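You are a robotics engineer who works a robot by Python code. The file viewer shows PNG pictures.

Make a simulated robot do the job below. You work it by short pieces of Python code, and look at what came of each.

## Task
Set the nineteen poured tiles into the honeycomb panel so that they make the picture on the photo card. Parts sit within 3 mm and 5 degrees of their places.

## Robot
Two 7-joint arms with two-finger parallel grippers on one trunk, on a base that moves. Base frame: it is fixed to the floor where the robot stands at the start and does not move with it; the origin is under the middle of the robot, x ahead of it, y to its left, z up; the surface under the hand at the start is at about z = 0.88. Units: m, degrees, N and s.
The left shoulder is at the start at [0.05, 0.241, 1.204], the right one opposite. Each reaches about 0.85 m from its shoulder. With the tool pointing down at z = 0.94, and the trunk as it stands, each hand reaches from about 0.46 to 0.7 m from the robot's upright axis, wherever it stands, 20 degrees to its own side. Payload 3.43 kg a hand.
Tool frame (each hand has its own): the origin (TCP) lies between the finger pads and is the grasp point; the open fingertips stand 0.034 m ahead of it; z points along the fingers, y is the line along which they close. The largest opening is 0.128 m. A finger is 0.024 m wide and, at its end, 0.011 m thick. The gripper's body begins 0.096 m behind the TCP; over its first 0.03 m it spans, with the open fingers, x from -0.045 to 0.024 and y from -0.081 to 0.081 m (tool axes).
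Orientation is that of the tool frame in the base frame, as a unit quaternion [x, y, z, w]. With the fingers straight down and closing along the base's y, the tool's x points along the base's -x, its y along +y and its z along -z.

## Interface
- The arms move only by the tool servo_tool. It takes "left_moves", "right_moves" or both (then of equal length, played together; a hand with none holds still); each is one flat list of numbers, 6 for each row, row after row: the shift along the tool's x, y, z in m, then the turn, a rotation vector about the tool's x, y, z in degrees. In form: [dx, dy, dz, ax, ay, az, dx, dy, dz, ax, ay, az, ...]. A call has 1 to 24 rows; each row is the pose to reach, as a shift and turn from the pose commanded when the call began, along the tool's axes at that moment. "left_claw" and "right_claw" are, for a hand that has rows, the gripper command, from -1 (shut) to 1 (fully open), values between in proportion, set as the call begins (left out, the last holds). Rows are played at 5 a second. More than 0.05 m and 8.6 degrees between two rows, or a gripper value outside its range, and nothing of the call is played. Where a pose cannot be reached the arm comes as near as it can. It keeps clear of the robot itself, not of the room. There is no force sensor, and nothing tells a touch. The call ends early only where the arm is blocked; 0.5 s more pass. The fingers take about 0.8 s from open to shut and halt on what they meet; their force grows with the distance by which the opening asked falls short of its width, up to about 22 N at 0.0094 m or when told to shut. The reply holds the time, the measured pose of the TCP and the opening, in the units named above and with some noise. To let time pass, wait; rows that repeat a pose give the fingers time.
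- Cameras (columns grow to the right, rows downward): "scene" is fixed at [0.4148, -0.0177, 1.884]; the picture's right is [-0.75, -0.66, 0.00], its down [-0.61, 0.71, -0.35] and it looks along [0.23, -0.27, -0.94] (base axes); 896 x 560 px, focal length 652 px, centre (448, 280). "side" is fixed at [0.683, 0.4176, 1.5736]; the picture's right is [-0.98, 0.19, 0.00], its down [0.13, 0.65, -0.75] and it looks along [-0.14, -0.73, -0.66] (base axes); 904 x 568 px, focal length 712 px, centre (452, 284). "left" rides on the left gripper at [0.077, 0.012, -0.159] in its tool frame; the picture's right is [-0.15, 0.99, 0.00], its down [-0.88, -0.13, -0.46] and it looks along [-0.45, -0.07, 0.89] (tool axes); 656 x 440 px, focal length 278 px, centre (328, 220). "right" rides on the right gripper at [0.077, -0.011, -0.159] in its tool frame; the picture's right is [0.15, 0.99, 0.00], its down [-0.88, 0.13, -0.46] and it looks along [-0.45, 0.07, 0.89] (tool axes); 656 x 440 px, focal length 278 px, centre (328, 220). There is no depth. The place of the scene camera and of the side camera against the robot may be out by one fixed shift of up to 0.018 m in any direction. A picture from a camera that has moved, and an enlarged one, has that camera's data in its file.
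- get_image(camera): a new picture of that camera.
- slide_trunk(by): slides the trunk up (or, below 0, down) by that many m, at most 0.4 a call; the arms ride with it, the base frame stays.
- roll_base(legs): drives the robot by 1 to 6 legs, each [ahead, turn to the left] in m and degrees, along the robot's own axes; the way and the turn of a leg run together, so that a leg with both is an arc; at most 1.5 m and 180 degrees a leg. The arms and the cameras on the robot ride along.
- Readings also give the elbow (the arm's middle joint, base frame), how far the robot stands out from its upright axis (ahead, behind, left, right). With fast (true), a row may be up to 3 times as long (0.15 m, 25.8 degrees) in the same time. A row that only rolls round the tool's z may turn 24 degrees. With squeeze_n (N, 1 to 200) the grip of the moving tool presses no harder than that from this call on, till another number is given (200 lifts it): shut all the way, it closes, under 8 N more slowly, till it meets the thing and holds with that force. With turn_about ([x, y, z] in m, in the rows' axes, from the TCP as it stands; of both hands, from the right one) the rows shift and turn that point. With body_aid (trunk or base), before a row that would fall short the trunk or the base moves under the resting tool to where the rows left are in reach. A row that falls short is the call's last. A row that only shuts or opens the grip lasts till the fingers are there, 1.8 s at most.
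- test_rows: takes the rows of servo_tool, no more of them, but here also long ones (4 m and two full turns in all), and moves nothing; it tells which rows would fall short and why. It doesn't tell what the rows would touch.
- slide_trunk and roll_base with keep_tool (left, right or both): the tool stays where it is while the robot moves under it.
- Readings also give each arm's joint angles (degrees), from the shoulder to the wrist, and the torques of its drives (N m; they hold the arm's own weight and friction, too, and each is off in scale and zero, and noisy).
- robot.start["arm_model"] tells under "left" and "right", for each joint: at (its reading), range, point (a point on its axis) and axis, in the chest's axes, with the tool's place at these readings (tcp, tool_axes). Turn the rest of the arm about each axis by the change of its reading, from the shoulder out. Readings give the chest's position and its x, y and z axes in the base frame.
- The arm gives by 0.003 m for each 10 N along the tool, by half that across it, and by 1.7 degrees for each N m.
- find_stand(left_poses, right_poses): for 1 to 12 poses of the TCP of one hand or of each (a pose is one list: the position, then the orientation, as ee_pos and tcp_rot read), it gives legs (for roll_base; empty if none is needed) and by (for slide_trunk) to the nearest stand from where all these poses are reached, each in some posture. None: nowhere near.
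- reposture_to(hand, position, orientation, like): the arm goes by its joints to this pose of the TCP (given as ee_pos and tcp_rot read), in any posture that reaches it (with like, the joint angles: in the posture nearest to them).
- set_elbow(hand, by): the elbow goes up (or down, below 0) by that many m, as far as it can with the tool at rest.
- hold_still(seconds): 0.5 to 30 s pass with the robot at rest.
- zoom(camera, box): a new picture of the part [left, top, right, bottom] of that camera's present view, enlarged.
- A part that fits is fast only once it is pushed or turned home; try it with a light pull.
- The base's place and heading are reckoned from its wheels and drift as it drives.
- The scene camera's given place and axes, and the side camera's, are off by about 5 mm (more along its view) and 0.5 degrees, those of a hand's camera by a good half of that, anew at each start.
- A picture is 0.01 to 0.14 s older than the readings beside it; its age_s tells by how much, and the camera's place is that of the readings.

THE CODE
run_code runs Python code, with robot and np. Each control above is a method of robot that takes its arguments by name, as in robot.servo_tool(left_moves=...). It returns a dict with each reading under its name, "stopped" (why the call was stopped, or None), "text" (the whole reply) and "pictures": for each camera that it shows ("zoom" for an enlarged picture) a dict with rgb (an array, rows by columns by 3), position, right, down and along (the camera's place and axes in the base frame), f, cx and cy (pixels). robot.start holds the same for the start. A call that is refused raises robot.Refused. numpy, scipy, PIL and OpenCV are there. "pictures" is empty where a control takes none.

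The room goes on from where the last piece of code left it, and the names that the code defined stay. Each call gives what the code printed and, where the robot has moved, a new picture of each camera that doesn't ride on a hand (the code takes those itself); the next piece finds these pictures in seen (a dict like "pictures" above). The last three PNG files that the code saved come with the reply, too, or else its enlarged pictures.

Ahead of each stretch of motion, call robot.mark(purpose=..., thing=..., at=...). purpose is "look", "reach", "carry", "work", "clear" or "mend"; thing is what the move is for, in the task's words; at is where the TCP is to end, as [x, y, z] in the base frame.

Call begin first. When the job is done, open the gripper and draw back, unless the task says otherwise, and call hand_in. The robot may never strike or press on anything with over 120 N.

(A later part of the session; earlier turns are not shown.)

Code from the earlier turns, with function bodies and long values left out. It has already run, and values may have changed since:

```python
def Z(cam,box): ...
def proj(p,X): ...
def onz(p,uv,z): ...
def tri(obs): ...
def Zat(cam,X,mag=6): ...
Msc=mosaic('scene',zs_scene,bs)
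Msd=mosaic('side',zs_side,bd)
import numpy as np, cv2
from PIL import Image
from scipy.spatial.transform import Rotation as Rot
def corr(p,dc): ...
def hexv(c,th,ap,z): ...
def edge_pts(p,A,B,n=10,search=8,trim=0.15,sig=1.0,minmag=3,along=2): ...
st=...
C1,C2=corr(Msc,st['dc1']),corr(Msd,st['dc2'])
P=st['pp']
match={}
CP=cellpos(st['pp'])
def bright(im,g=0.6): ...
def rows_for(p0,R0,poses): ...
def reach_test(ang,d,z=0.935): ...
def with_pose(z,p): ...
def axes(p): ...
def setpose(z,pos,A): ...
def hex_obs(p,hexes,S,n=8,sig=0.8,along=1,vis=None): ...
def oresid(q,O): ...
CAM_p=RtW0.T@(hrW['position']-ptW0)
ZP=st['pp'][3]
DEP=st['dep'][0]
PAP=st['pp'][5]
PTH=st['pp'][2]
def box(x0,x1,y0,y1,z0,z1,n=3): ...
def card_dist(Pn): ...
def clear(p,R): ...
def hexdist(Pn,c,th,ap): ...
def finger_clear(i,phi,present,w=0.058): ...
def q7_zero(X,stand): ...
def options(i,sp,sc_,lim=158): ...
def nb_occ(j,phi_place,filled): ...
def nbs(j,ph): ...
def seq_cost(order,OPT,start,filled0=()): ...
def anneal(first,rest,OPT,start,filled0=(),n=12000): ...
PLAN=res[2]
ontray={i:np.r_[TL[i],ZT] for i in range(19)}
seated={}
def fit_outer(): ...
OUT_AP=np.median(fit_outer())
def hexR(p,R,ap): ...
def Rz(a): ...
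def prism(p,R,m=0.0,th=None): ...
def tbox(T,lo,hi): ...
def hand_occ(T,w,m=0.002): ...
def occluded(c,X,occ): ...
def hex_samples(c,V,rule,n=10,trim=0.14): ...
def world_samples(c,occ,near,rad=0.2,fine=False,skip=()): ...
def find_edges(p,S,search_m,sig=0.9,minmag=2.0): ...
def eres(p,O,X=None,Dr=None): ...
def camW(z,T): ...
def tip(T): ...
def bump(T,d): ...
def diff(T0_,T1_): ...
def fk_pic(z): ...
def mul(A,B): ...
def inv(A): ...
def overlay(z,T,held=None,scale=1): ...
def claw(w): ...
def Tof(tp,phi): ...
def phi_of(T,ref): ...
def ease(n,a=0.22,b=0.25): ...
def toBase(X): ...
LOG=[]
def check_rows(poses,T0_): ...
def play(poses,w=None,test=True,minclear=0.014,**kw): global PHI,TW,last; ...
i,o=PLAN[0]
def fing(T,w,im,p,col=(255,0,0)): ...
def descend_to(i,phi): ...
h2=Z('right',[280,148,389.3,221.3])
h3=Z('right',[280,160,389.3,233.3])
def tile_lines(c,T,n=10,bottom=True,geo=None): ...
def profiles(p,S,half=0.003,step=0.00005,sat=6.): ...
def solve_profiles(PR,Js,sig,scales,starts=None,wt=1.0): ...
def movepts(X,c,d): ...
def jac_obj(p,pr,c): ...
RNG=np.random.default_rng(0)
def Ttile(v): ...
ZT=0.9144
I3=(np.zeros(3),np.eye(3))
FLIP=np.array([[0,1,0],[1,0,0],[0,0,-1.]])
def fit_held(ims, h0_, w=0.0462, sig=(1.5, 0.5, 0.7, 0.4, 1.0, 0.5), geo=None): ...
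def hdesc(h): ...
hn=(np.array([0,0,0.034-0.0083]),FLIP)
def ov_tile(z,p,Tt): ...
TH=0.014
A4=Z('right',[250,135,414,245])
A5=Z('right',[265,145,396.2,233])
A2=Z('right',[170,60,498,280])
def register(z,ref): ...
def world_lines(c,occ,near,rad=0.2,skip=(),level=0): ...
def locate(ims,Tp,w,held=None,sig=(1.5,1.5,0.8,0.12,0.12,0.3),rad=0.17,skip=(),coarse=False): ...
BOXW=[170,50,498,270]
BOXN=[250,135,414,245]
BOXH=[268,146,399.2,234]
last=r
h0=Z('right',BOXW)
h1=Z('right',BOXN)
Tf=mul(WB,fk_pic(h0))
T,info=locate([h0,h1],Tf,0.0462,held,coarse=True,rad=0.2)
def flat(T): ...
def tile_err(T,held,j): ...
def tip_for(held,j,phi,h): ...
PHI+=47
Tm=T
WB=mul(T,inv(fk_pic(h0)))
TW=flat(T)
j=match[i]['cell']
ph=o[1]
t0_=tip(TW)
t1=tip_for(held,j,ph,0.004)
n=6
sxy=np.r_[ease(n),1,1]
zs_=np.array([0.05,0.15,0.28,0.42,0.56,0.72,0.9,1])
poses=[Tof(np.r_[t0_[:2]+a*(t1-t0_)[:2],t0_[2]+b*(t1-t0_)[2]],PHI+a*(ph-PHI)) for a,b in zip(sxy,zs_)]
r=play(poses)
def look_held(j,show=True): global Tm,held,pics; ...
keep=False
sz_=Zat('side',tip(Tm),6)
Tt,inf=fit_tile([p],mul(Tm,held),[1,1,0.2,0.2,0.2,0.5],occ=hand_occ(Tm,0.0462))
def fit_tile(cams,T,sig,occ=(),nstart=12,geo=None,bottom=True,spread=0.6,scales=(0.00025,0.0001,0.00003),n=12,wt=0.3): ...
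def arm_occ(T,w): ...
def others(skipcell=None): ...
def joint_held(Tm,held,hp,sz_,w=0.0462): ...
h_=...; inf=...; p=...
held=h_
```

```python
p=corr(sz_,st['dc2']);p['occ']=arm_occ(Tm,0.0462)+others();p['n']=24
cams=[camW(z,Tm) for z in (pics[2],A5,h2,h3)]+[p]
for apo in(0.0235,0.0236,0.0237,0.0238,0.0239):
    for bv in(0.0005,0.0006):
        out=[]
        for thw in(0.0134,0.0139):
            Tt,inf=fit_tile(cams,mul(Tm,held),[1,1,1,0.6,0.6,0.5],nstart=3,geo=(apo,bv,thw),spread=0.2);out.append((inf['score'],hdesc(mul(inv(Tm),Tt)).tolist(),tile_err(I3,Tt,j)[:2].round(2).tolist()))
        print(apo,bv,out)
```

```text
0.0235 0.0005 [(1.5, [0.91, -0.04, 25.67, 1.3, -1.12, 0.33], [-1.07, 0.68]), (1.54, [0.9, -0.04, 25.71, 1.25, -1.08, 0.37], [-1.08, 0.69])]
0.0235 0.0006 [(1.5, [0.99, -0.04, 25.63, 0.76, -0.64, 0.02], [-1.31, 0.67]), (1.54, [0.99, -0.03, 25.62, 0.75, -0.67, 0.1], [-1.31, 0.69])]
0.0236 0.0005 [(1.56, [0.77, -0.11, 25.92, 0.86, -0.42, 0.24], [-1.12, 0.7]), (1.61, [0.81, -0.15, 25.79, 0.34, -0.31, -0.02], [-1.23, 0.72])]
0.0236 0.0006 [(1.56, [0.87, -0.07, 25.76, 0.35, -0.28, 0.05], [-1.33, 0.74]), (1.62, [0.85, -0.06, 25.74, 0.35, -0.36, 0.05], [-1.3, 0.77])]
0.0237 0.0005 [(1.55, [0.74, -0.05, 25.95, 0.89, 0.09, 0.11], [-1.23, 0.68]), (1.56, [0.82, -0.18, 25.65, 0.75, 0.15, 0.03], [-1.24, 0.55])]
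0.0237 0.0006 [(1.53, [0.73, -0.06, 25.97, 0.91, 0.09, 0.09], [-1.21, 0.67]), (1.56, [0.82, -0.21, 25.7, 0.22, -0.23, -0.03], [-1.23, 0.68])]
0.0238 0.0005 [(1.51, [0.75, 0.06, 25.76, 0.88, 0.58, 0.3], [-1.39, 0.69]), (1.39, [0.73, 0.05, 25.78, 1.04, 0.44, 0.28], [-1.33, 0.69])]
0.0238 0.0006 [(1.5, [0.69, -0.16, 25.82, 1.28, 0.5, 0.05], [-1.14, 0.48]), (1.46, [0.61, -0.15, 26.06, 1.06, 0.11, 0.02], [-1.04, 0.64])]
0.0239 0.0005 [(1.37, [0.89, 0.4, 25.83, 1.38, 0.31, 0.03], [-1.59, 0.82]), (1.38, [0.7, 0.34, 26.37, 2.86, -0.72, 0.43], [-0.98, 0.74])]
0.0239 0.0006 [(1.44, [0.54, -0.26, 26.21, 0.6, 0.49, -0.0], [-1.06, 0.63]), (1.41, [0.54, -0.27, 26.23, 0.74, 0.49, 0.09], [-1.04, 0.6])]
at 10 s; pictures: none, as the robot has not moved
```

```python
APO=0.0236;THW=0.0139;TH=0.014
held,inf,p=joint_held(Tm,held,pics[1:],sz_);e=tile_err(Tm,held,j);print(hdesc(held),e.round(2))
def look_held(j,show=True,w=0.0462):
    global held,Tm,pics,sz_,psd
    h0=Z('right',BOXW);h1=Z('right',BOXN);h2=Z('right',BOXH);pics=(h0,h1,h2)
    Tm,info=locate([h0,h1],TW,w,held,sig=(1.5,1.5,0.8,0.2,0.2,0.3))
    sz_=Zat('side',tip(Tm),6)
    held,inf,psd=joint_held(Tm,held,pics[1:],sz_,w)
    e=tile_err(Tm,held,j)
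    print('  held',hdesc(held),inf,'| meas-cmd',diff(TW,Tm).round(2),info,'\n  tile err',e.round(2))
    if show:
        a=ov_tile(sz_,psd,mul(Tm,held))[168:968,404:1404];b=ov_tile(h1,camW(h1,Tm),mul(Tm,held))[0:800,150:1150]
        Image.fromarray(np.hstack([a,b])).resize((1500,600),Image.LANCZOS).save('a.png')
    return e
TW=flat(Tm);t0_=tip(TW);ph_=phi_of(TW,PHI)-e[3]
poses=[Tof(t0_+np.r_[-e[:2],dz]/1000,ph_) for dz in(-1.2,1.2-e[2])]
r=play(poses)
e=look_held(j)
```

```text
[ 0.83 -0.02 25.65  0.16 -0.13  0.07] [-1.38  0.83  3.83  0.02  0.22]
t=10.4 rows=2 w=0.0462 q=[134, -4, 129, 136, 73, 38, 82] elbow uvz=[0.32, 0.188, 1.426] chest z=1.204 wall 0.416 card 0.247 
  held [ 0.84 -0.05 25.55  0.   -0.1   0.03] {'n': 504, 'score': 1.5, 'bg': 0.54, 'per': [168, 168, 168]} | meas-cmd [ 0.53 -0.15  0.37 -0.06 -0.01 -0.01] {'n': 254, 'score': 2.03, 'bg': 0.52} 
  tile err [ 0.52 -0.16  1.67  0.03  0.09]
at 10 s; pictures: scene, side, a.png
```

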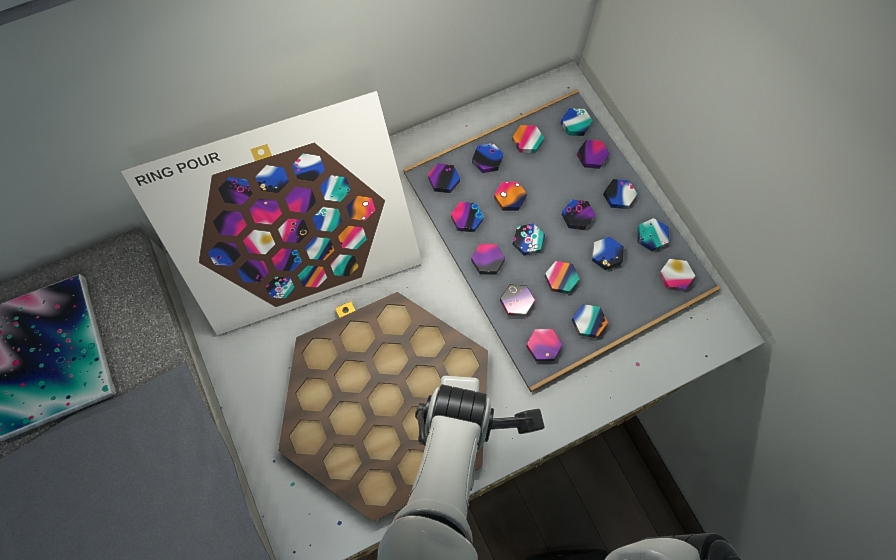

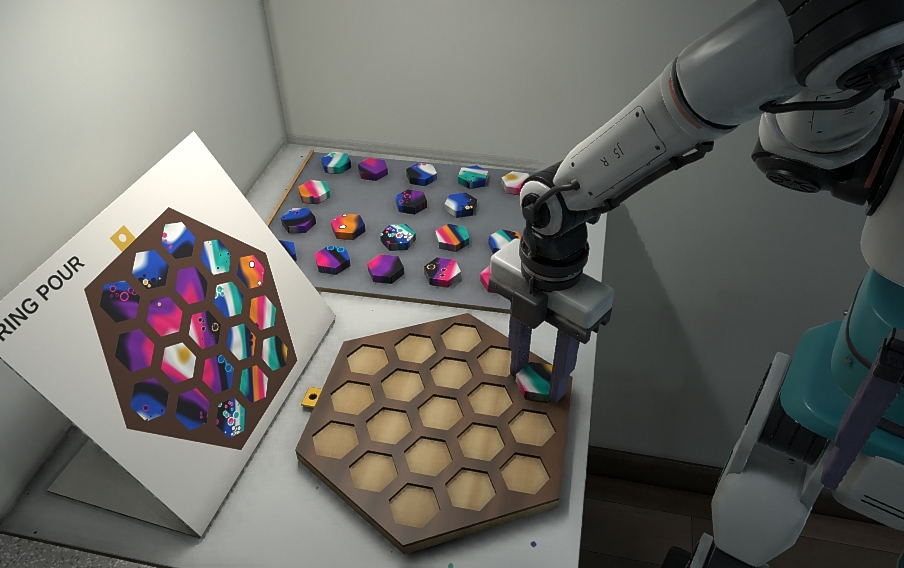

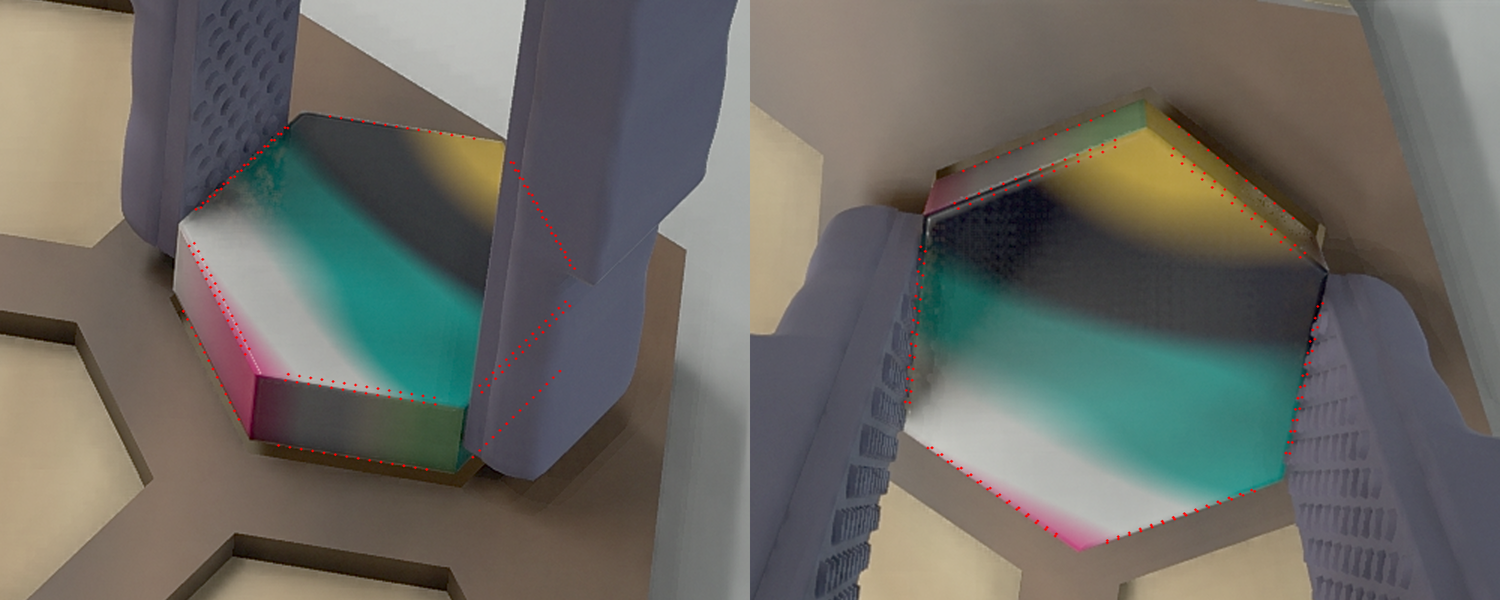

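```python
def insert(e,gain=0.75,press=0.4):
    global TW
    TW=flat(Tm);t0_=tip(TW);ph_=phi_of(TW,PHI)-e[3];h=e[2]
    hs=[h-(h-1.0)*0.5,1.0,-1.5,-4.0,-DEP*1000-press] if h>2.5 else [0.7,-1.5,-4.0,-DEP*1000-press]
    return play([Tof(t0_+np.r_[-gain*e[:2],z-h]/1000,ph_) for z in hs])
r=insert(e,0.6)
e=look_held(j)
print(r['right_joint torques'])
```

```text
t=11.4 rows=4 w=0.0462 q=[133, -3, 130, 136, 75, 37, 81] elbow uvz=[0.325, 0.189, 1.419] chest z=1.204 wall 0.416 card 0.247 
  held [ 0.9  -0.01 25.2  -0.37 -0.08 -0.01] {'n': 504, 'score': 1.37, 'bg': 0.57, 'per': [168, 168, 168]} | meas-cmd [ 0.03 -0.19  1.63 -0.06 -0.08 -0.02] {'n': 233, 'score': 2.0, 'bg': 0.49} 
  tile err [ 0.11 -0.19 -3.35  0.02  0.3 ]
[9.14, -1.08, -3.89, -1.86, 0.08, 0.02, 0.07]
at 11 s; pictures: scene, side, a.png
```

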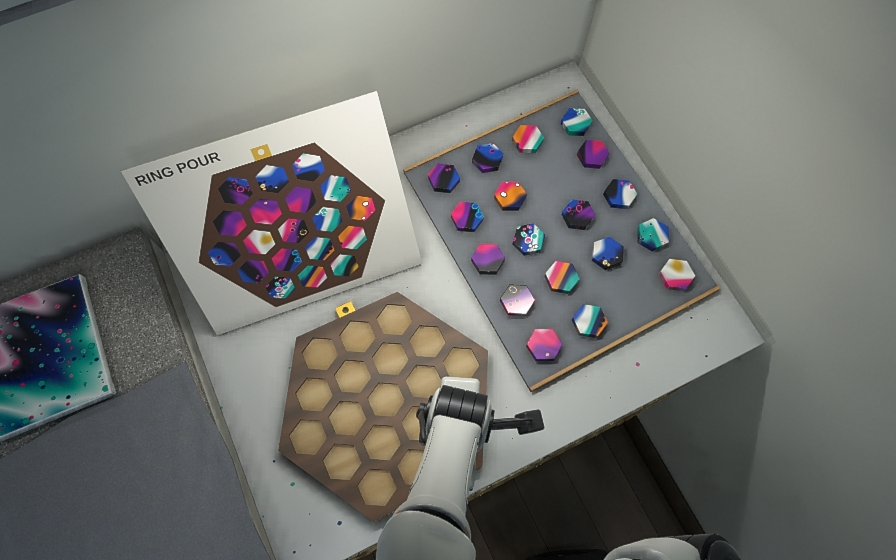

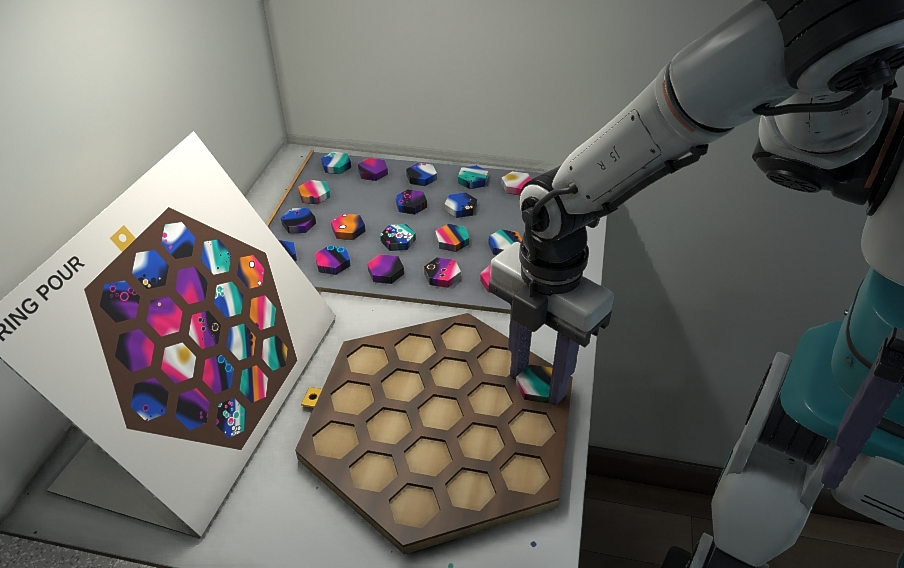

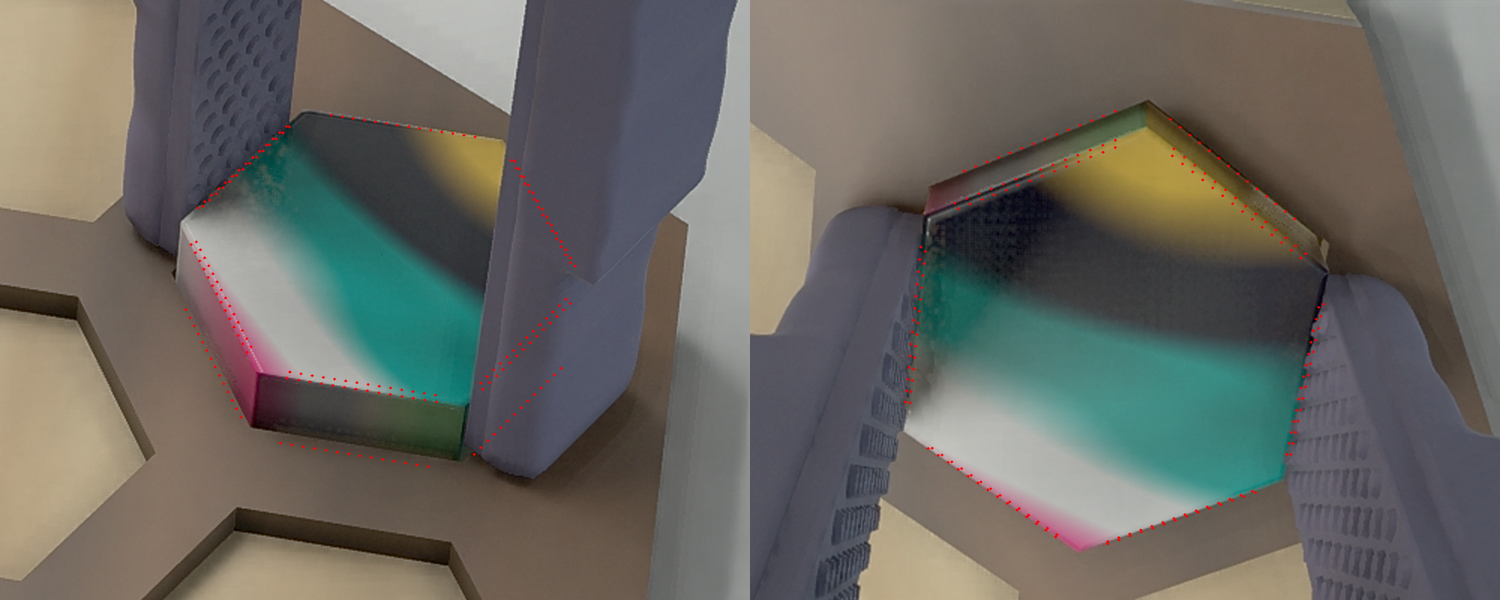

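```python
print([l['right_joint torques'] for l in LOG[-3:]])
NAMES={0:'blue, white and teal tile with teal cells',1:'purple tile with a pink corner',2:'white, blue and black tile',3:'teal and white tile with black dots',4:'white tile with the gold spot',5:'orange, pink, white and teal tile',6:'black and purple tile with pink rings',7:'blue tile with gold dots',8:'teal, black and gold tile',9:'blue and black tile with pink rings',10:'orange tile with white cells',11:'tile with many cells',12:'teal, navy, orange and pink tile',13:'blue, white and teal tile with black cells',14:'blue, black and purple tile',15:'pink, purple and black tile with blue rings',16:'black, purple and pink tile',17:'pink and black tile with gold rings',18:'pink and purple tile with a gold dot'}
def ramp(total,vmax,n=None):
    "increments: short ramps at both ends, sum = 1"
    def shape(n):
        v=np.ones(n)
        if n>=5: v[[0,1,-2,-1]]=[0.35,0.72,0.66,0.28]
        elif n>=3: v[[0,-1]]=[0.5,0.4]
        return v
    if n is None:
        n=2
        while shape(n).sum()*vmax<total: n+=1
        return n
    v=shape(n);return np.cumsum(v)/v.sum()
def travel(t0_,ph0,t1,ph1,lifts,ztravel,zarr,downs,via=None,lag=0.0):
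    p0,p1=t0_[:2],t1[:2];c=(p0+p1)/2 if via is None else np.asarray(via)
    ss_=np.linspace(0,1,200)[:,None];B=(1-ss_)**2*p0+2*ss_*(1-ss_)*c+ss_**2*p1;al=np.r_[0,np.cumsum(np.linalg.norm(np.diff(B,axis=0),axis=1))]
    n=max(ramp(al[-1],0.046),ramp(abs(ph1-ph0),8.5),4);sr=ramp(0,0,n)
    sx=ease(n,0.3,0.35)
    if np.diff(np.r_[0,sx]).max()*al[-1]>0.046: sx=sr
    if lag: 
        # translation leads (lag>0) or trails (lag<0) the turning
        m=max(ramp(al[-1],0.046),int(round(n*(1-abs(lag)))));sx=np.r_[ramp(0,0,m),np.ones(n-m)] if lag>0 else np.r_[np.zeros(n-m),ramp(0,0,m)]
    A=[Tof(np.r_[p0,t0_[2]+dz],ph0) for dz in lifts];M=[];zl=t0_[2]+lifts[-1]
    for k in range(n):
        up=zl+(ztravel-zl)*min(1,[0.5,0.85,1][min(k,2)]);dn=zarr+(ztravel-zarr)*[0,0.55,0.9,1][min(n-1-k,3)]
        M.append(Tof([np.interp(sx[k]*al[-1],al,B[:,0]),np.interp(sx[k]*al[-1],al,B[:,1]),min(up,dn)],ph0+sr[k]*(ph1-ph0)))
    D_=[Tof(np.r_[p1,z],ph1) for z in downs]
    return A,M,D_
def pretest(poses,T0_):
    ms,ma,cw_,cc_=check_rows(poses,T0_);assert ms<0.0499 and ma<8.59 and cw_>0.014 and cc_>0.014,(ms,ma,cw_,cc_)
    idx=np.unique(np.linspace(0,len(poses)-1,min(24,len(poses))).round().astype(int))
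    t=robot.test_rows(right_moves=rows_for(*T0_,[poses[k] for k in idx]))['text'];assert 'every row is in reach' in t,t
def play_parts(A,M,D_,w):
    pretest(A+M+D_,TW)
    parts=[A+M+D_] if len(A+M+D_)<=24 else [A,M+D_] if len(M+D_)<=24 else [A+M,D_] if len(A+M)<=24 else [A,M,D_] if len(M)<=24 else [A+M[:len(M)-24],M[-24:],D_]
    for k,pt in enumerate(parts):
        if pt: r=play(pt,w if k==0 else None,test=False)
    return r
WREL=0.0515;WPRE=0.059;GD=0.0075
def at_(tp): return [float(v) for v in toBase(np.asarray(tp)+[0,0,0.034])]
def release_and_go(j,nxt,via=None,lag=0.):
    global TW
    p,R=mul(Tm,held);i2,o2=nxt
    t0_=tip(TW);zc=tip(Tm)[2]-t0_[2]
    t1=np.r_[ontray[i2][:2],ZT+0.018]
    A,M,D_=travel(t0_,PHI,t1,o2[0],[0,zc+0.005,zc+0.018],ZP+0.045,ZT+0.028,[ZT+0.018],via,lag)
    pretest(A+M+D_,TW)
    robot.mark(purpose='clear',thing=NAMES[CELL2TILE[j]],at=at_(tip(A[-1])))
    play(A,WREL,test=False)
    seated[j]=np.r_[p[:2],np.arctan2(R[1,0],R[0,0]),ZSEAT]
    robot.mark(purpose='reach',thing=NAMES[i2],at=at_(np.r_[t1[:2],ZT-GD]))
    return play_parts([],M,D_,WPRE)
CELL2TILE={m['cell']:k for k,m in match.items()};ZSEAT=ZP-DEP+0.015
def check_seated(j,show=None):
    v=seated[j];z1=Zat('scene',np.r_[v[:2],v[3]],6);z2=Zat('side',np.r_[v[:2],v[3]],6)
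    cams=[corr(z1,st['dc1']),corr(z2,st['dc2'])]
    for c in cams: c['occ']=others(j)
    Tt,inf=fit_tile(cams,Ttile(v),[0.7,0.7,0.7,1,1,1],bottom=False,nstart=16);p,R=Tt
    a=np.arctan2(R[1,0],R[0,0]);e=np.r_[(p[:2]-CP[j])*1000,(p[2]-ZP)*1000,(np.degrees(a-PTH)+30)%60-30,np.degrees(np.arccos(min(1,R[2,2])))]
    print('  seated',j,e.round(2),inf)
    if show:
        Image.fromarray(np.hstack([ov_tile(z1,cams[0],Tt)[260:860,546:1246],ov_tile(z2,cams[1],Tt)[268:868,554:1254]])).save(show)
    return Tt,e,inf
def look_tile(i,show=True):
    global Tm,pics
    h0=Z('right',BOXW);h1=Z('right',BOXN);pics=(h0,h1)
    Tm,info=locate([h0,h1],TW,last['right_grip_width'],sig=(2,2,0.8,0.15,0.15,0.3))
    print('  at tile',i,'meas-cmd',diff(TW,Tm).round(2),info)
    if show: Image.fromarray(np.hstack([overlay(h0,Tm),overlay(h1,Tm)])).save('a.png')
    return info
r=release_and_go(j,PLAN[1])
look_tile(PLAN[1][0]);check_seated(j,'b.png')
```

```text
[[10.77, -1.93, -5.06, -1.25, 0.0, 0.05, 0.03], [10.15, -2.43, -3.86, -1.0, 0.0, 0.09, 0.02], [9.14, -1.08, -3.89, -1.86, 0.08, 0.02, 0.07]]
t=12.8 rows=3 w=0.0511 q=[135, -6, 127, 137, 71, 40, 84] elbow uvz=[0.305, 0.185, 1.427] chest z=1.204 wall 0.416 card 0.247 
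t=15.2 rows=10 w=0.0591 q=[141, 43, 91, 99, 53, 51, 67] elbow uvz=[0.504, 0.012, 1.383] chest z=1.204 wall 0.149 card 0.174 
  at tile 12 meas-cmd [-1.62 -1.45 -0.4  -0.09 -0.07  0.2 ] {'n': 414, 'score': 1.88, 'bg': 0.65}
  seated 18 [ 0.2  -0.34 10.79 -0.14  0.4 ] {'n': 276, 'score': 1.86, 'bg': 0.63, 'per': [144, 132]}
at 15 s; pictures: scene, side, a.png, b.png
```

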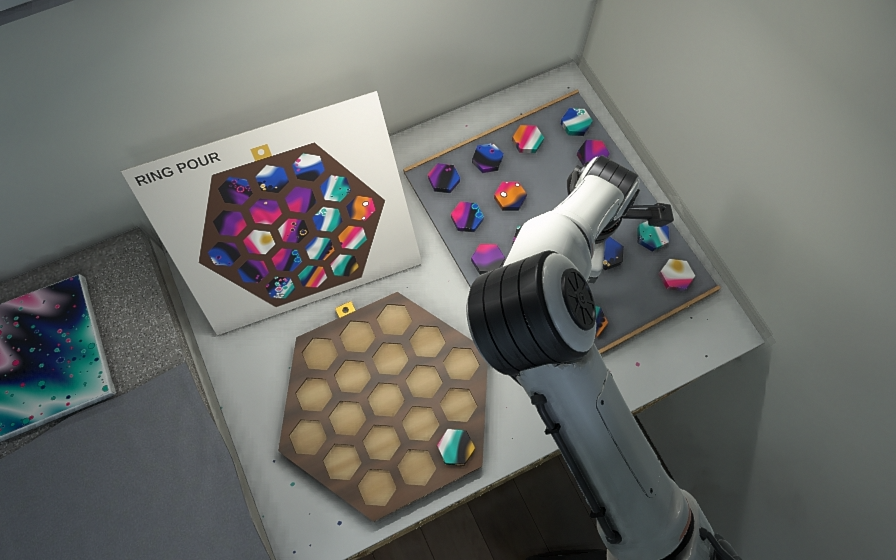

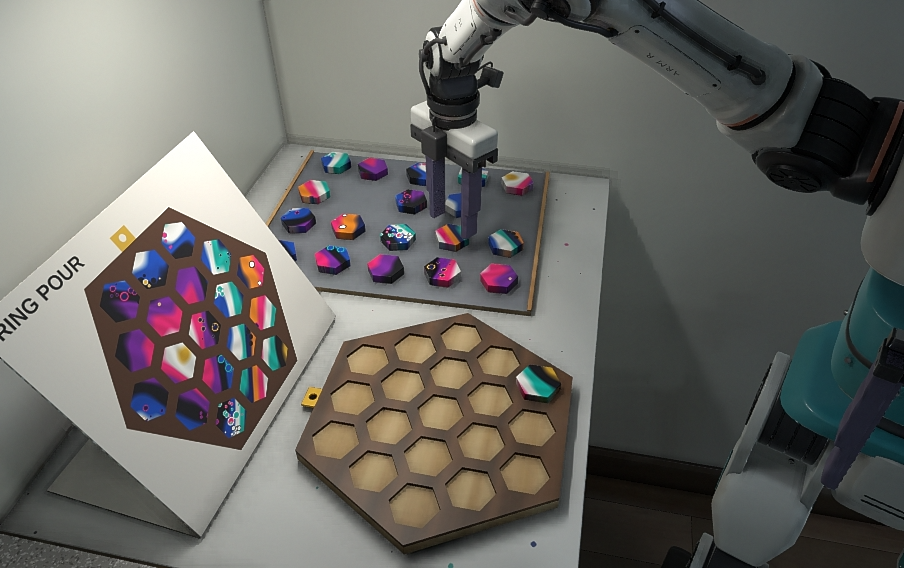

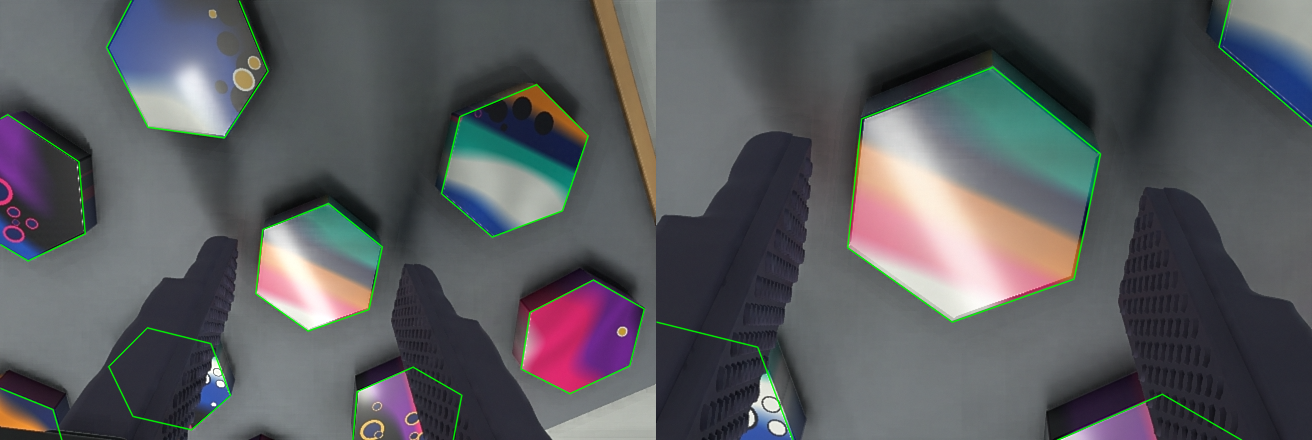

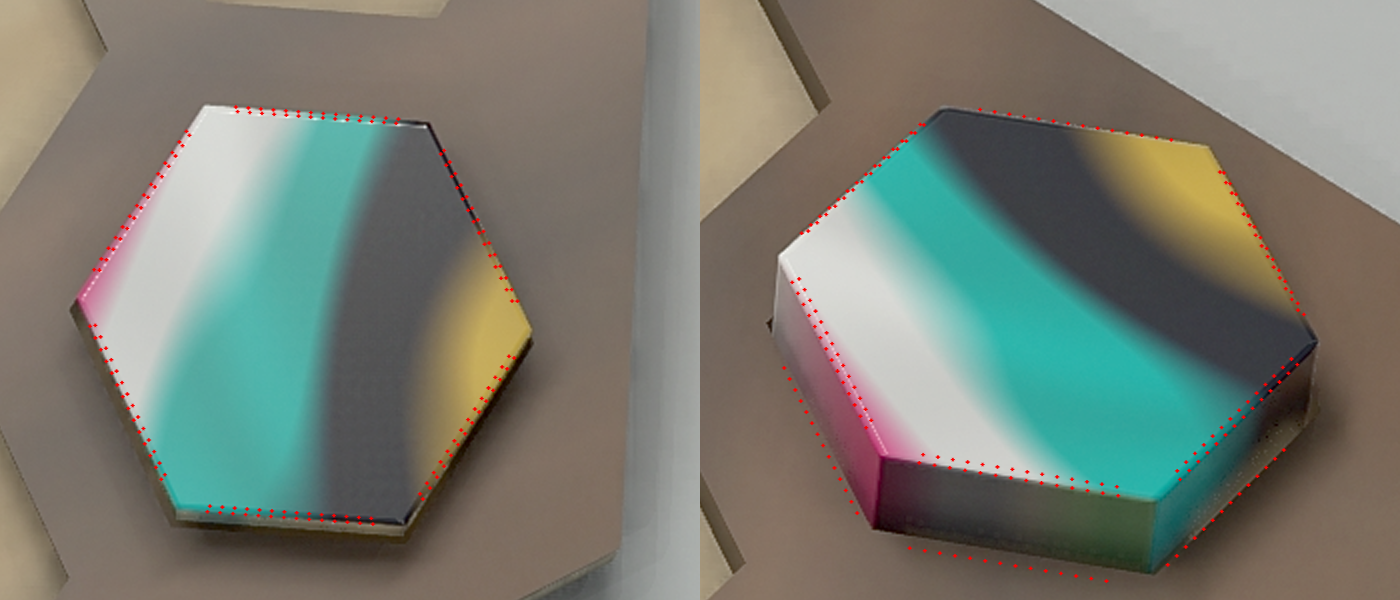

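```python
def line_pts(p,ua,ub,z,search):
    A,B=onz(p,np.array(ua)*3.0,z),onz(p,np.array(ub)*3.0,z);return edge_pts(p,A,B,n=40,search=search,trim=0.05)[0]
u=proj(C2,np.r_[0.46,-0.262,0.9]).astype(int);a=bright(Msd['rgb'][u[1]-60:u[1]+90,u[0]-100:u[0]+140])
u2=proj(C1,np.r_[0.45,-0.258,0.9]).astype(int);b=bright(Msc['rgb'][u2[1]-75:u2[1]+75,u2[0]-120:u2[0]+120])
print(u,u2)
Image.fromarray(np.vstack([a,b])).resize((960,1200),Image.BICUBIC).save('a.png')
z_=Zat('side',np.r_[CP[18],ZP],6);Image.fromarray(bright(z_['rgb'])[140:400,300:620]).resize((1280,1040),Image.BICUBIC).save('b.png')
```

```text
[3096 1122] [2524 2000]
at 15 s; pictures: a.png, b.png
```

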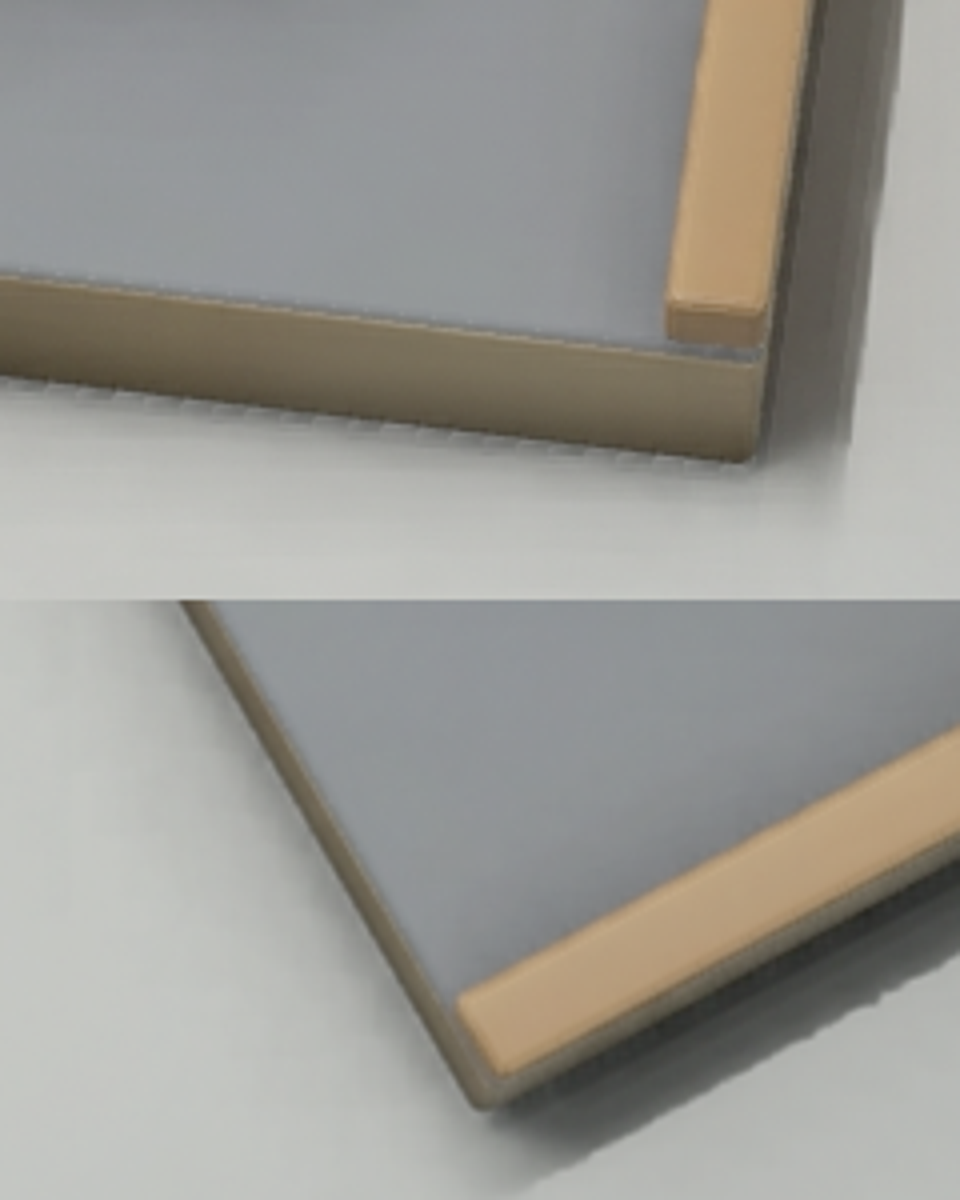

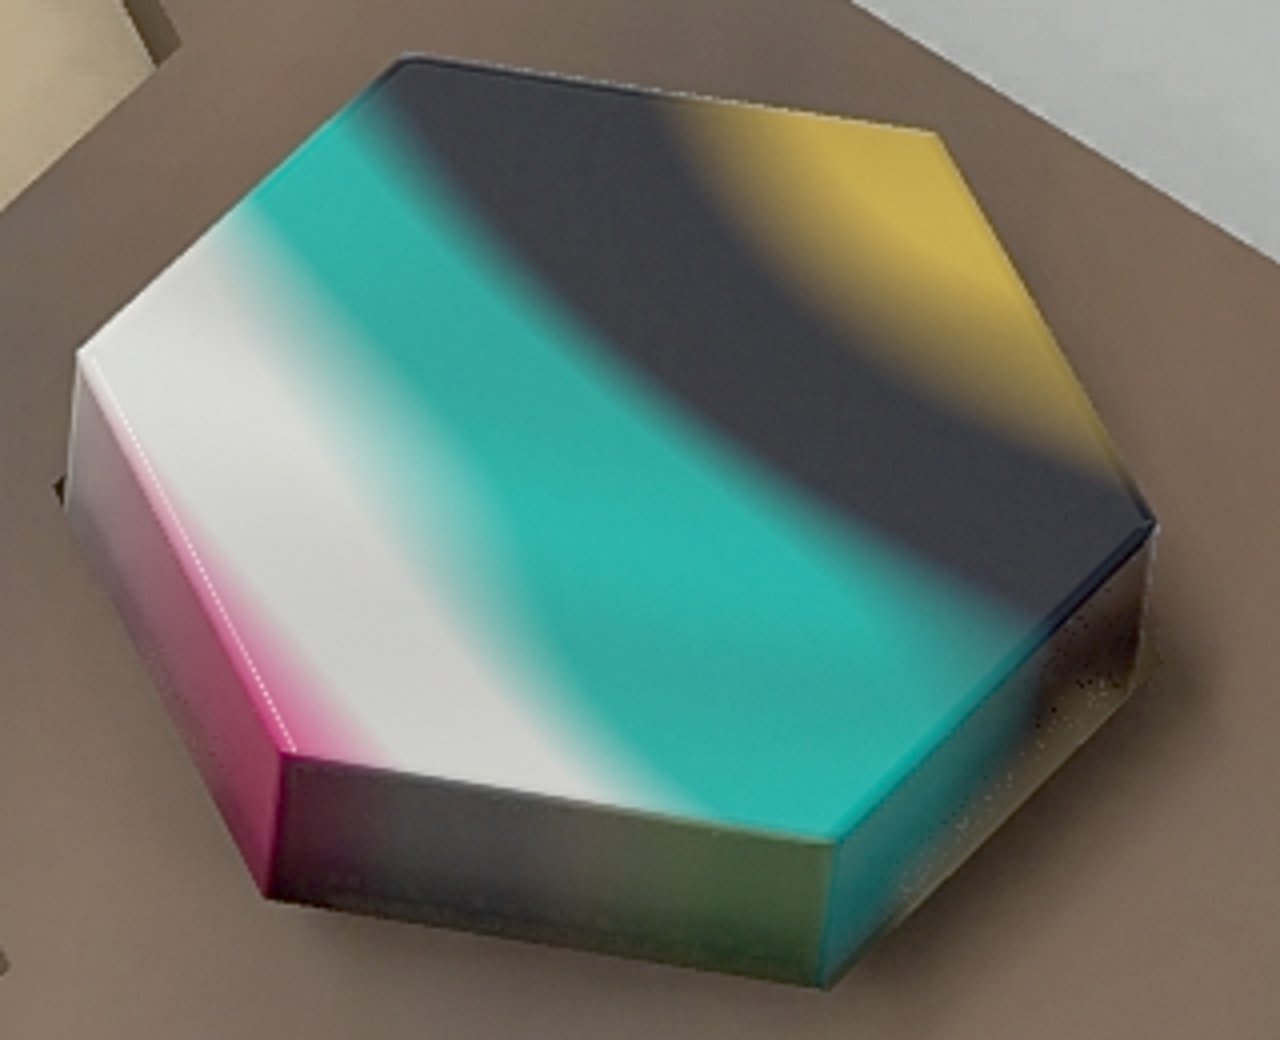

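```python
sA=lambda x,y:np.array([2996+x/4,1062+y/4]);sB=lambda x,y:np.array([2404+x/4,1925+(y-600)/4])
for nm,a,b in(('mat top',[(20,275),(640,347)],[(215,605),(470,1050)]),('mat foot',[(20,378),(700,458)],[(180,603),(465,1090)])):
    out=[]
    for z in(0.885,0.905):
        A=onz(C2,np.array([sA(*u) for u in a]),z);B=onz(C1,np.array([sB(*u) for u in b]),z);t=(B[1]-B[0]);t/=np.linalg.norm(t);n_=np.array([-t[1],t[0],0]);out.append((A.mean(0)-B[0])@n_)
    print(nm,0.885+0.02*out[0]/(out[0]-out[1]))
print('rail top',tri([(C2,sA(668,302)),(C1,sB(458,1000))]))
for ua,ub in (((1055,629),(1133,249)),((459,946),(1067,848)),((805,777),(1124,463))):
    print('table',tri([(C1,np.array(ua)*3.0),(C2,np.array(ub)*3.0)])[0])
print(ZT,ZP,ZP-DEP)
```

```text
mat top 0.8988292194612089
mat foot 0.890735847012388
rail top (array([ 0.44722, -0.25166,  0.90257]), [np.float64(4.142254182264426e-05), np.float64(4.1422541822666456e-05)])
table [ 0.34409 -0.39187  0.89071]
table [0.53111 0.07453 0.89094]
table [ 0.41965 -0.17798  0.89047]
0.9144 0.9113608415058435 0.9064330992113245
at 15 s; pictures: none, as the robot has not moved
```

```python
ZSEAT=ZP+0.0108;GD=0.008;HSEAT=-3.1
seated[18]=np.r_[CP[18]+[0.0002,-0.00034],seated[18][2],ZSEAT]
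def pick(i,o):
    global TW,held
    TW=flat(Tm);t0_=tip(TW);t1=np.r_[ontray[i][:2],ZT-GD]
    ph=o[0]+(np.degrees(ontray[i][2])+90-o[0]+30)%60-30
    play([Tof(np.r_[t1[:2],t0_[2]+b*(t1-t0_)[2]],ph) for b in(0.3,0.65,0.9,1)])
    held=(np.array([0.0004,0,0.034-GD]),FLIP)
def carry(i,o,via=None,lag=0.):
    global TW
    j=match[i]['cell'];t0_=tip(TW);t1=tip_for(held,j,o[1],0.0047)
    A,M,D_=travel(t0_,PHI,t1,o[1],[0,0.008,0.021],ZP+0.048,ZP+0.032,[t1[2]+0.008,t1[2]],via,lag)
    robot.mark(purpose='carry',thing=NAMES[i],at=at_(tip_for(held,j,o[1],HSEAT/1000)))
    r=play_parts(A,M,D_,0.036);ontray.pop(i)
    assert 0.044<r['right_grip_width']<0.048,r['right_grip_width']
    return r
def insert(e,gain=0.85,press=0.6):
    global TW
    TW=flat(Tm);t0_=tip(TW);ph_=phi_of(TW,PHI)-e[3];h=e[2]
    hs=[max(h-1.0,3.2),2.4,0.5,-2.0,HSEAT-press]
    return play([Tof(t0_+np.r_[-gain*e[:2],z-h]/1000,ph_) for z in hs])
i,o=PLAN[1];j=match[i]['cell']
pick(i,o);r=carry(i,o);e=look_held(j)
```

```text
t=16.2 rows=4 w=0.0591 q=[140, 46, 94, 99, 54, 48, 67] elbow uvz=[0.512, 0.008, 1.367] chest z=1.204 wall 0.149 card 0.199 
Traceback (most recent call last):
  File "code42", line 24, in <module>
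    pick(i,o);r=carry(i,o);e=look_held(j)
                ~~~~~^^^^^
  File "code42", line 15, in carry
    r=play_parts(A,M,D_,0.036);ontray.pop(i)
  File "code39", line 36, in play_parts
    pretest(A+M+D_,TW)
    ~~~~~~~^^^^^^^^^^^
  File "code39", line 34, in pretest
    t=robot.test_rows(right_moves=rows_for(*T0_,[poses[k] for k in idx]))['text'];assert 'every row is in reach' in t,t
                                                                                         ^^^^^^^^^^^^^^^^^^^^^^^^^^^^
AssertionError: right hand would fall short: row 22, 23, 24 (row 22: the arm would meet the robot's body; short by 0.005 m and 108.0 degrees; another posture of the arm reaches the last pose; with body_aid the robot looks for a place from which the rows are in reach)
at 16 s; pictures: scene, side
```

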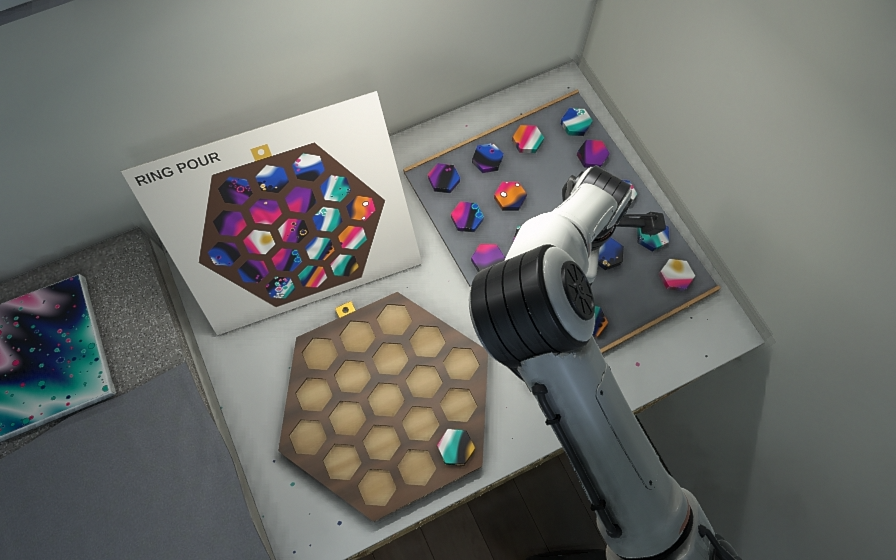

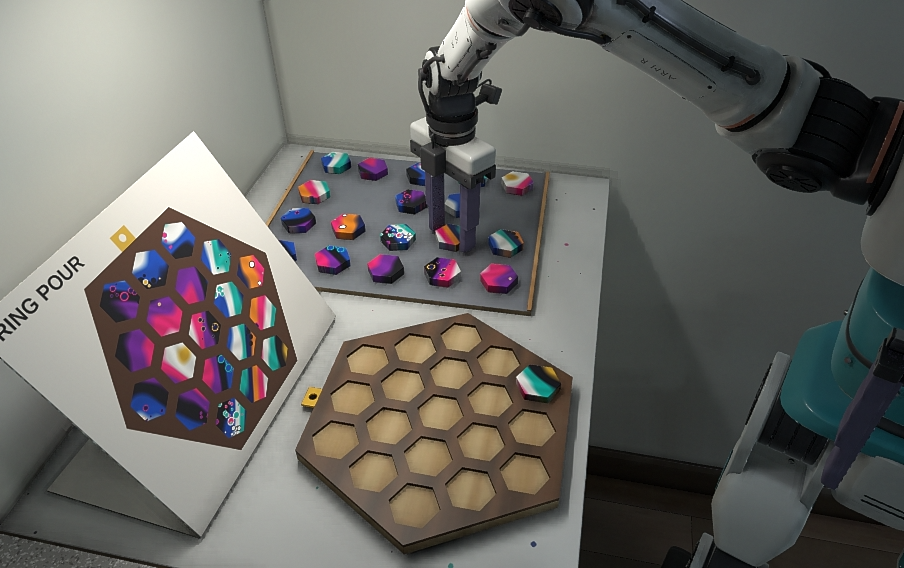

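```python
def rows_for(p0,R0,poses):
    out=[];prev=np.zeros(3)
    for p,R in poses:
        rv=np.degrees(Rot.from_matrix(R0.T@R).as_rotvec());a=np.linalg.norm(rv)
        if a>1e-6:
            alt=rv*(1-360/a)
            if np.linalg.norm(alt-prev)<np.linalg.norm(rv-prev): rv=alt
        prev=rv;out+=[*(R0.T@(np.asarray(p)-p0)),*rv]
    return [float(v) for v in out]
r=carry(i,o);e=look_held(j)
```

```text
t=17.7 rows=3 w=0.0457 q=[140, 43, 92, 99, 54, 51, 67] elbow uvz=[0.504, 0.014, 1.378] chest z=1.204 wall 0.149 card 0.199 
t=22.9 rows=24 w=0.0457 q=[151, 6, 147, 129, 24, 25, -44] elbow uvz=[0.345, 0.099, 1.478] chest z=1.204 wall 0.150 card 0.164 
t=23.8 rows=2 w=0.0457 q=[146, 6, 146, 129, 36, 24, -55] elbow uvz=[0.35, 0.123, 1.461] chest z=1.203 wall 0.468 card 0.253 
  held [ 0.8  -0.19 25.97  0.18 -0.45  0.17] {'n': 505, 'score': 1.63, 'bg': 0.54, 'per': [168, 168, 169]} | meas-cmd [ 3.86  0.4   0.3  -0.01 -0.08 -0.46] {'n': 584, 'score': 1.99, 'bg': 0.51} 
  tile err [ 3.96  0.76  5.03 -0.63  0.41]
at 24 s; pictures: scene, side, a.png
```

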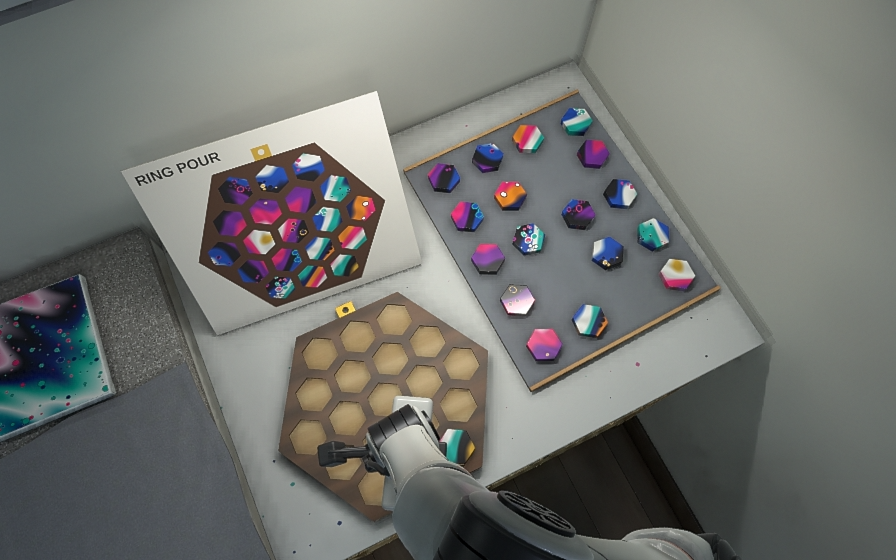

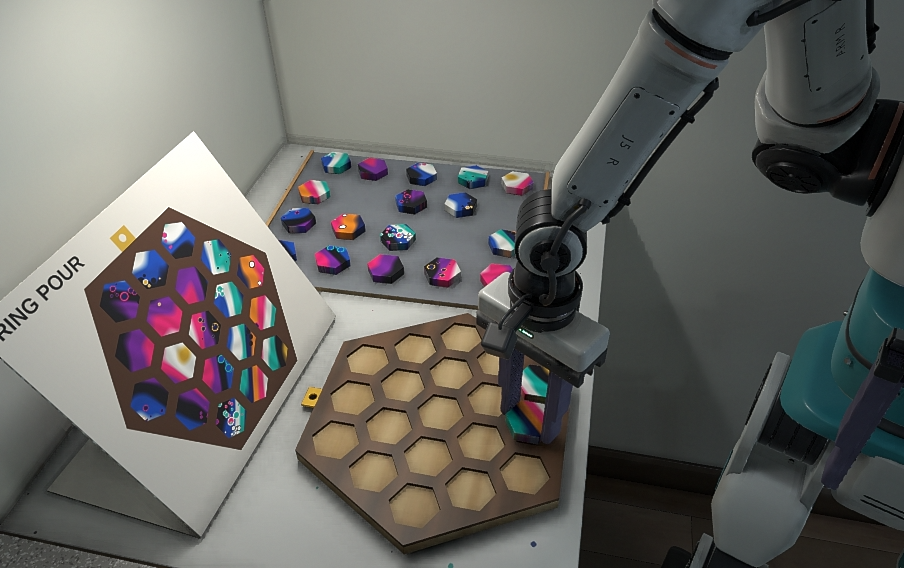

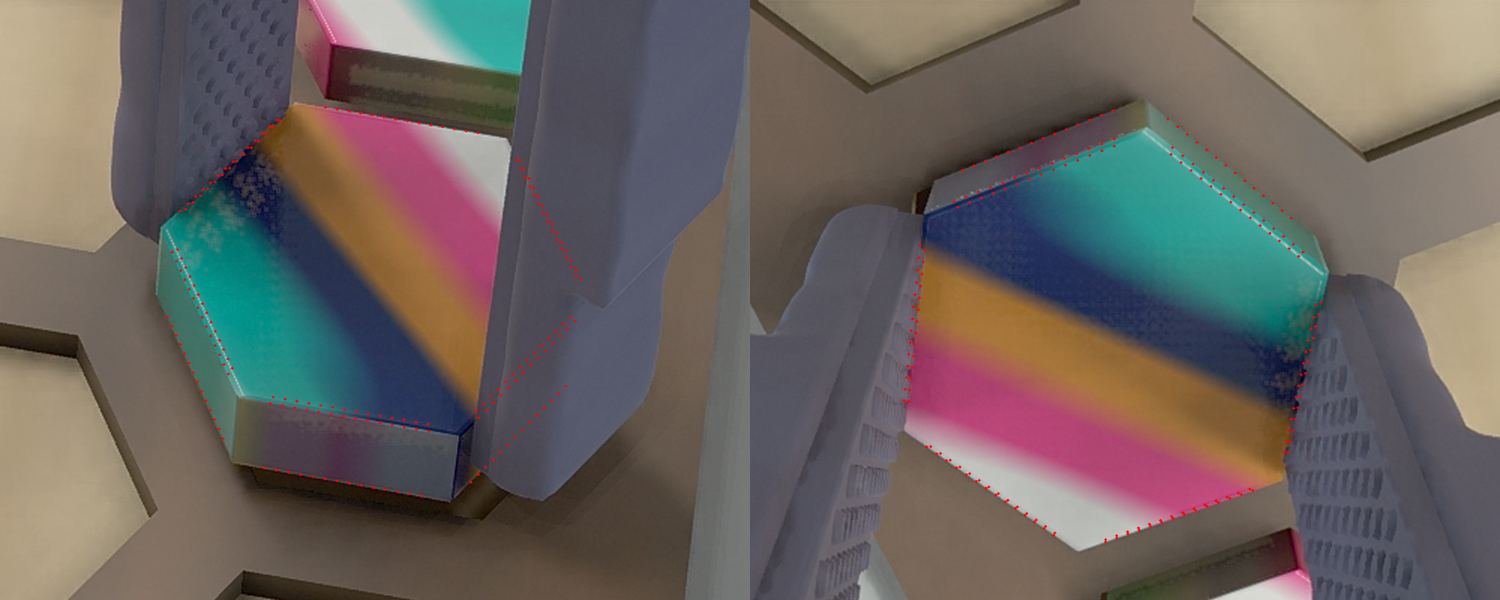

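```python
PHI-=0.55;SCALE=1.003
_rows_for=rows_for
def rows_for(p0,R0,poses):
    r=np.array(_rows_for(p0,R0,poses)).reshape(-1,6);r[:,:3]/=SCALE;return [float(v) for v in r.ravel()]
MOVES=[];anchor=None
def sync():
    "take the measured fingertip place, keep the commanded heading"
    global TW,anchor
    if anchor is not None and np.linalg.norm(tip(TW)-anchor[0])>0.1:
        MOVES.append(np.r_[(tip(TW)-anchor[0])[:2],anchor[1],PHI,diff(TW,Tm)])
    TW=Tof(tip(Tm),PHI);anchor=(tip(Tm),PHI)
def pick(i,o):
    global TW,held
    dphi=phi_of(Tm,PHI)-PHI;sync();t0_=tip(TW);t1=np.r_[ontray[i][:2],ZT-GD]
    ph=o[0]+(np.degrees(ontray[i][2])+90-o[0]+30)%60-30-0.5*(dphi+0.25)
    play([Tof(np.r_[t1[:2],t0_[2]+b*(t1-t0_)[2]],ph) for b in(0.3,0.65,0.9,1)])
    held=(np.array([0.0007,0,0.034-GD]),FLIP)
def insert(e,gain=0.9,press=0.6):
    global TW
    sync();t0_=tip(TW);ph_=PHI-0.7*e[3];h=e[2]
    hs=[max(h-1.0,3.4),2.6,0.8,-1.8,HSEAT-press]
    return play([Tof(t0_+np.r_[-gain*e[:2],z-h]/1000,ph_) for z in hs])
def look_in(j,show=True,w=0.0462):
    "the tile in its pocket, still held"
    global held,Tm,pics,sz_,psd
    h0=Z('right',BOXW);h1=Z('right',BOXN);pics=(h0,h1)
    Tm,info=locate([h0,h1],TW,w,held,sig=(1.0,1.0,1.2,0.2,0.2,0.3))
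    sz_=Zat('side',tip(Tm),6);psd=corr(sz_,st['dc2']);psd['occ']=arm_occ(Tm,w)+others();psd['n']=20
    Tt,inf=fit_tile([camW(h1,Tm),psd],mul(Tm,held),[0.5,0.5,0.8,1,1,0.5],nstart=16,bottom=False);held=mul(inv(Tm),Tt)
    e=tile_err(Tm,held,j)
    print('  held',hdesc(held),inf['score'],'| meas-cmd',diff(TW,Tm).round(2),info['score'],'\n  in pocket',e.round(2))
    if show:
        a=ov_tile(sz_,psd,Tt)[168:968,404:1404];b=ov_tile(h1,camW(h1,Tm),Tt)[0:800,150:1150]
        Image.fromarray(np.hstack([a,b])).resize((1500,600),Image.LANCZOS).save('c.png')
    return e
r=insert(e,1.0);e=look_in(j)
```

```text
t=25.0 rows=5 w=0.0457 q=[144, 6, 147, 129, 41, 22, -59] elbow uvz=[0.352, 0.134, 1.456] chest z=1.204 wall 0.468 card 0.253 
  held [ 0.67 -0.21 26.13 -0.29 -0.85  0.03] 1.79 | meas-cmd [-0.    0.73  0.11  0.01 -0.04  0.11] 1.96 
  in pocket [-0.13  0.52 -3.75 -0.03  0.87]
at 25 s; pictures: scene, side, c.png
```

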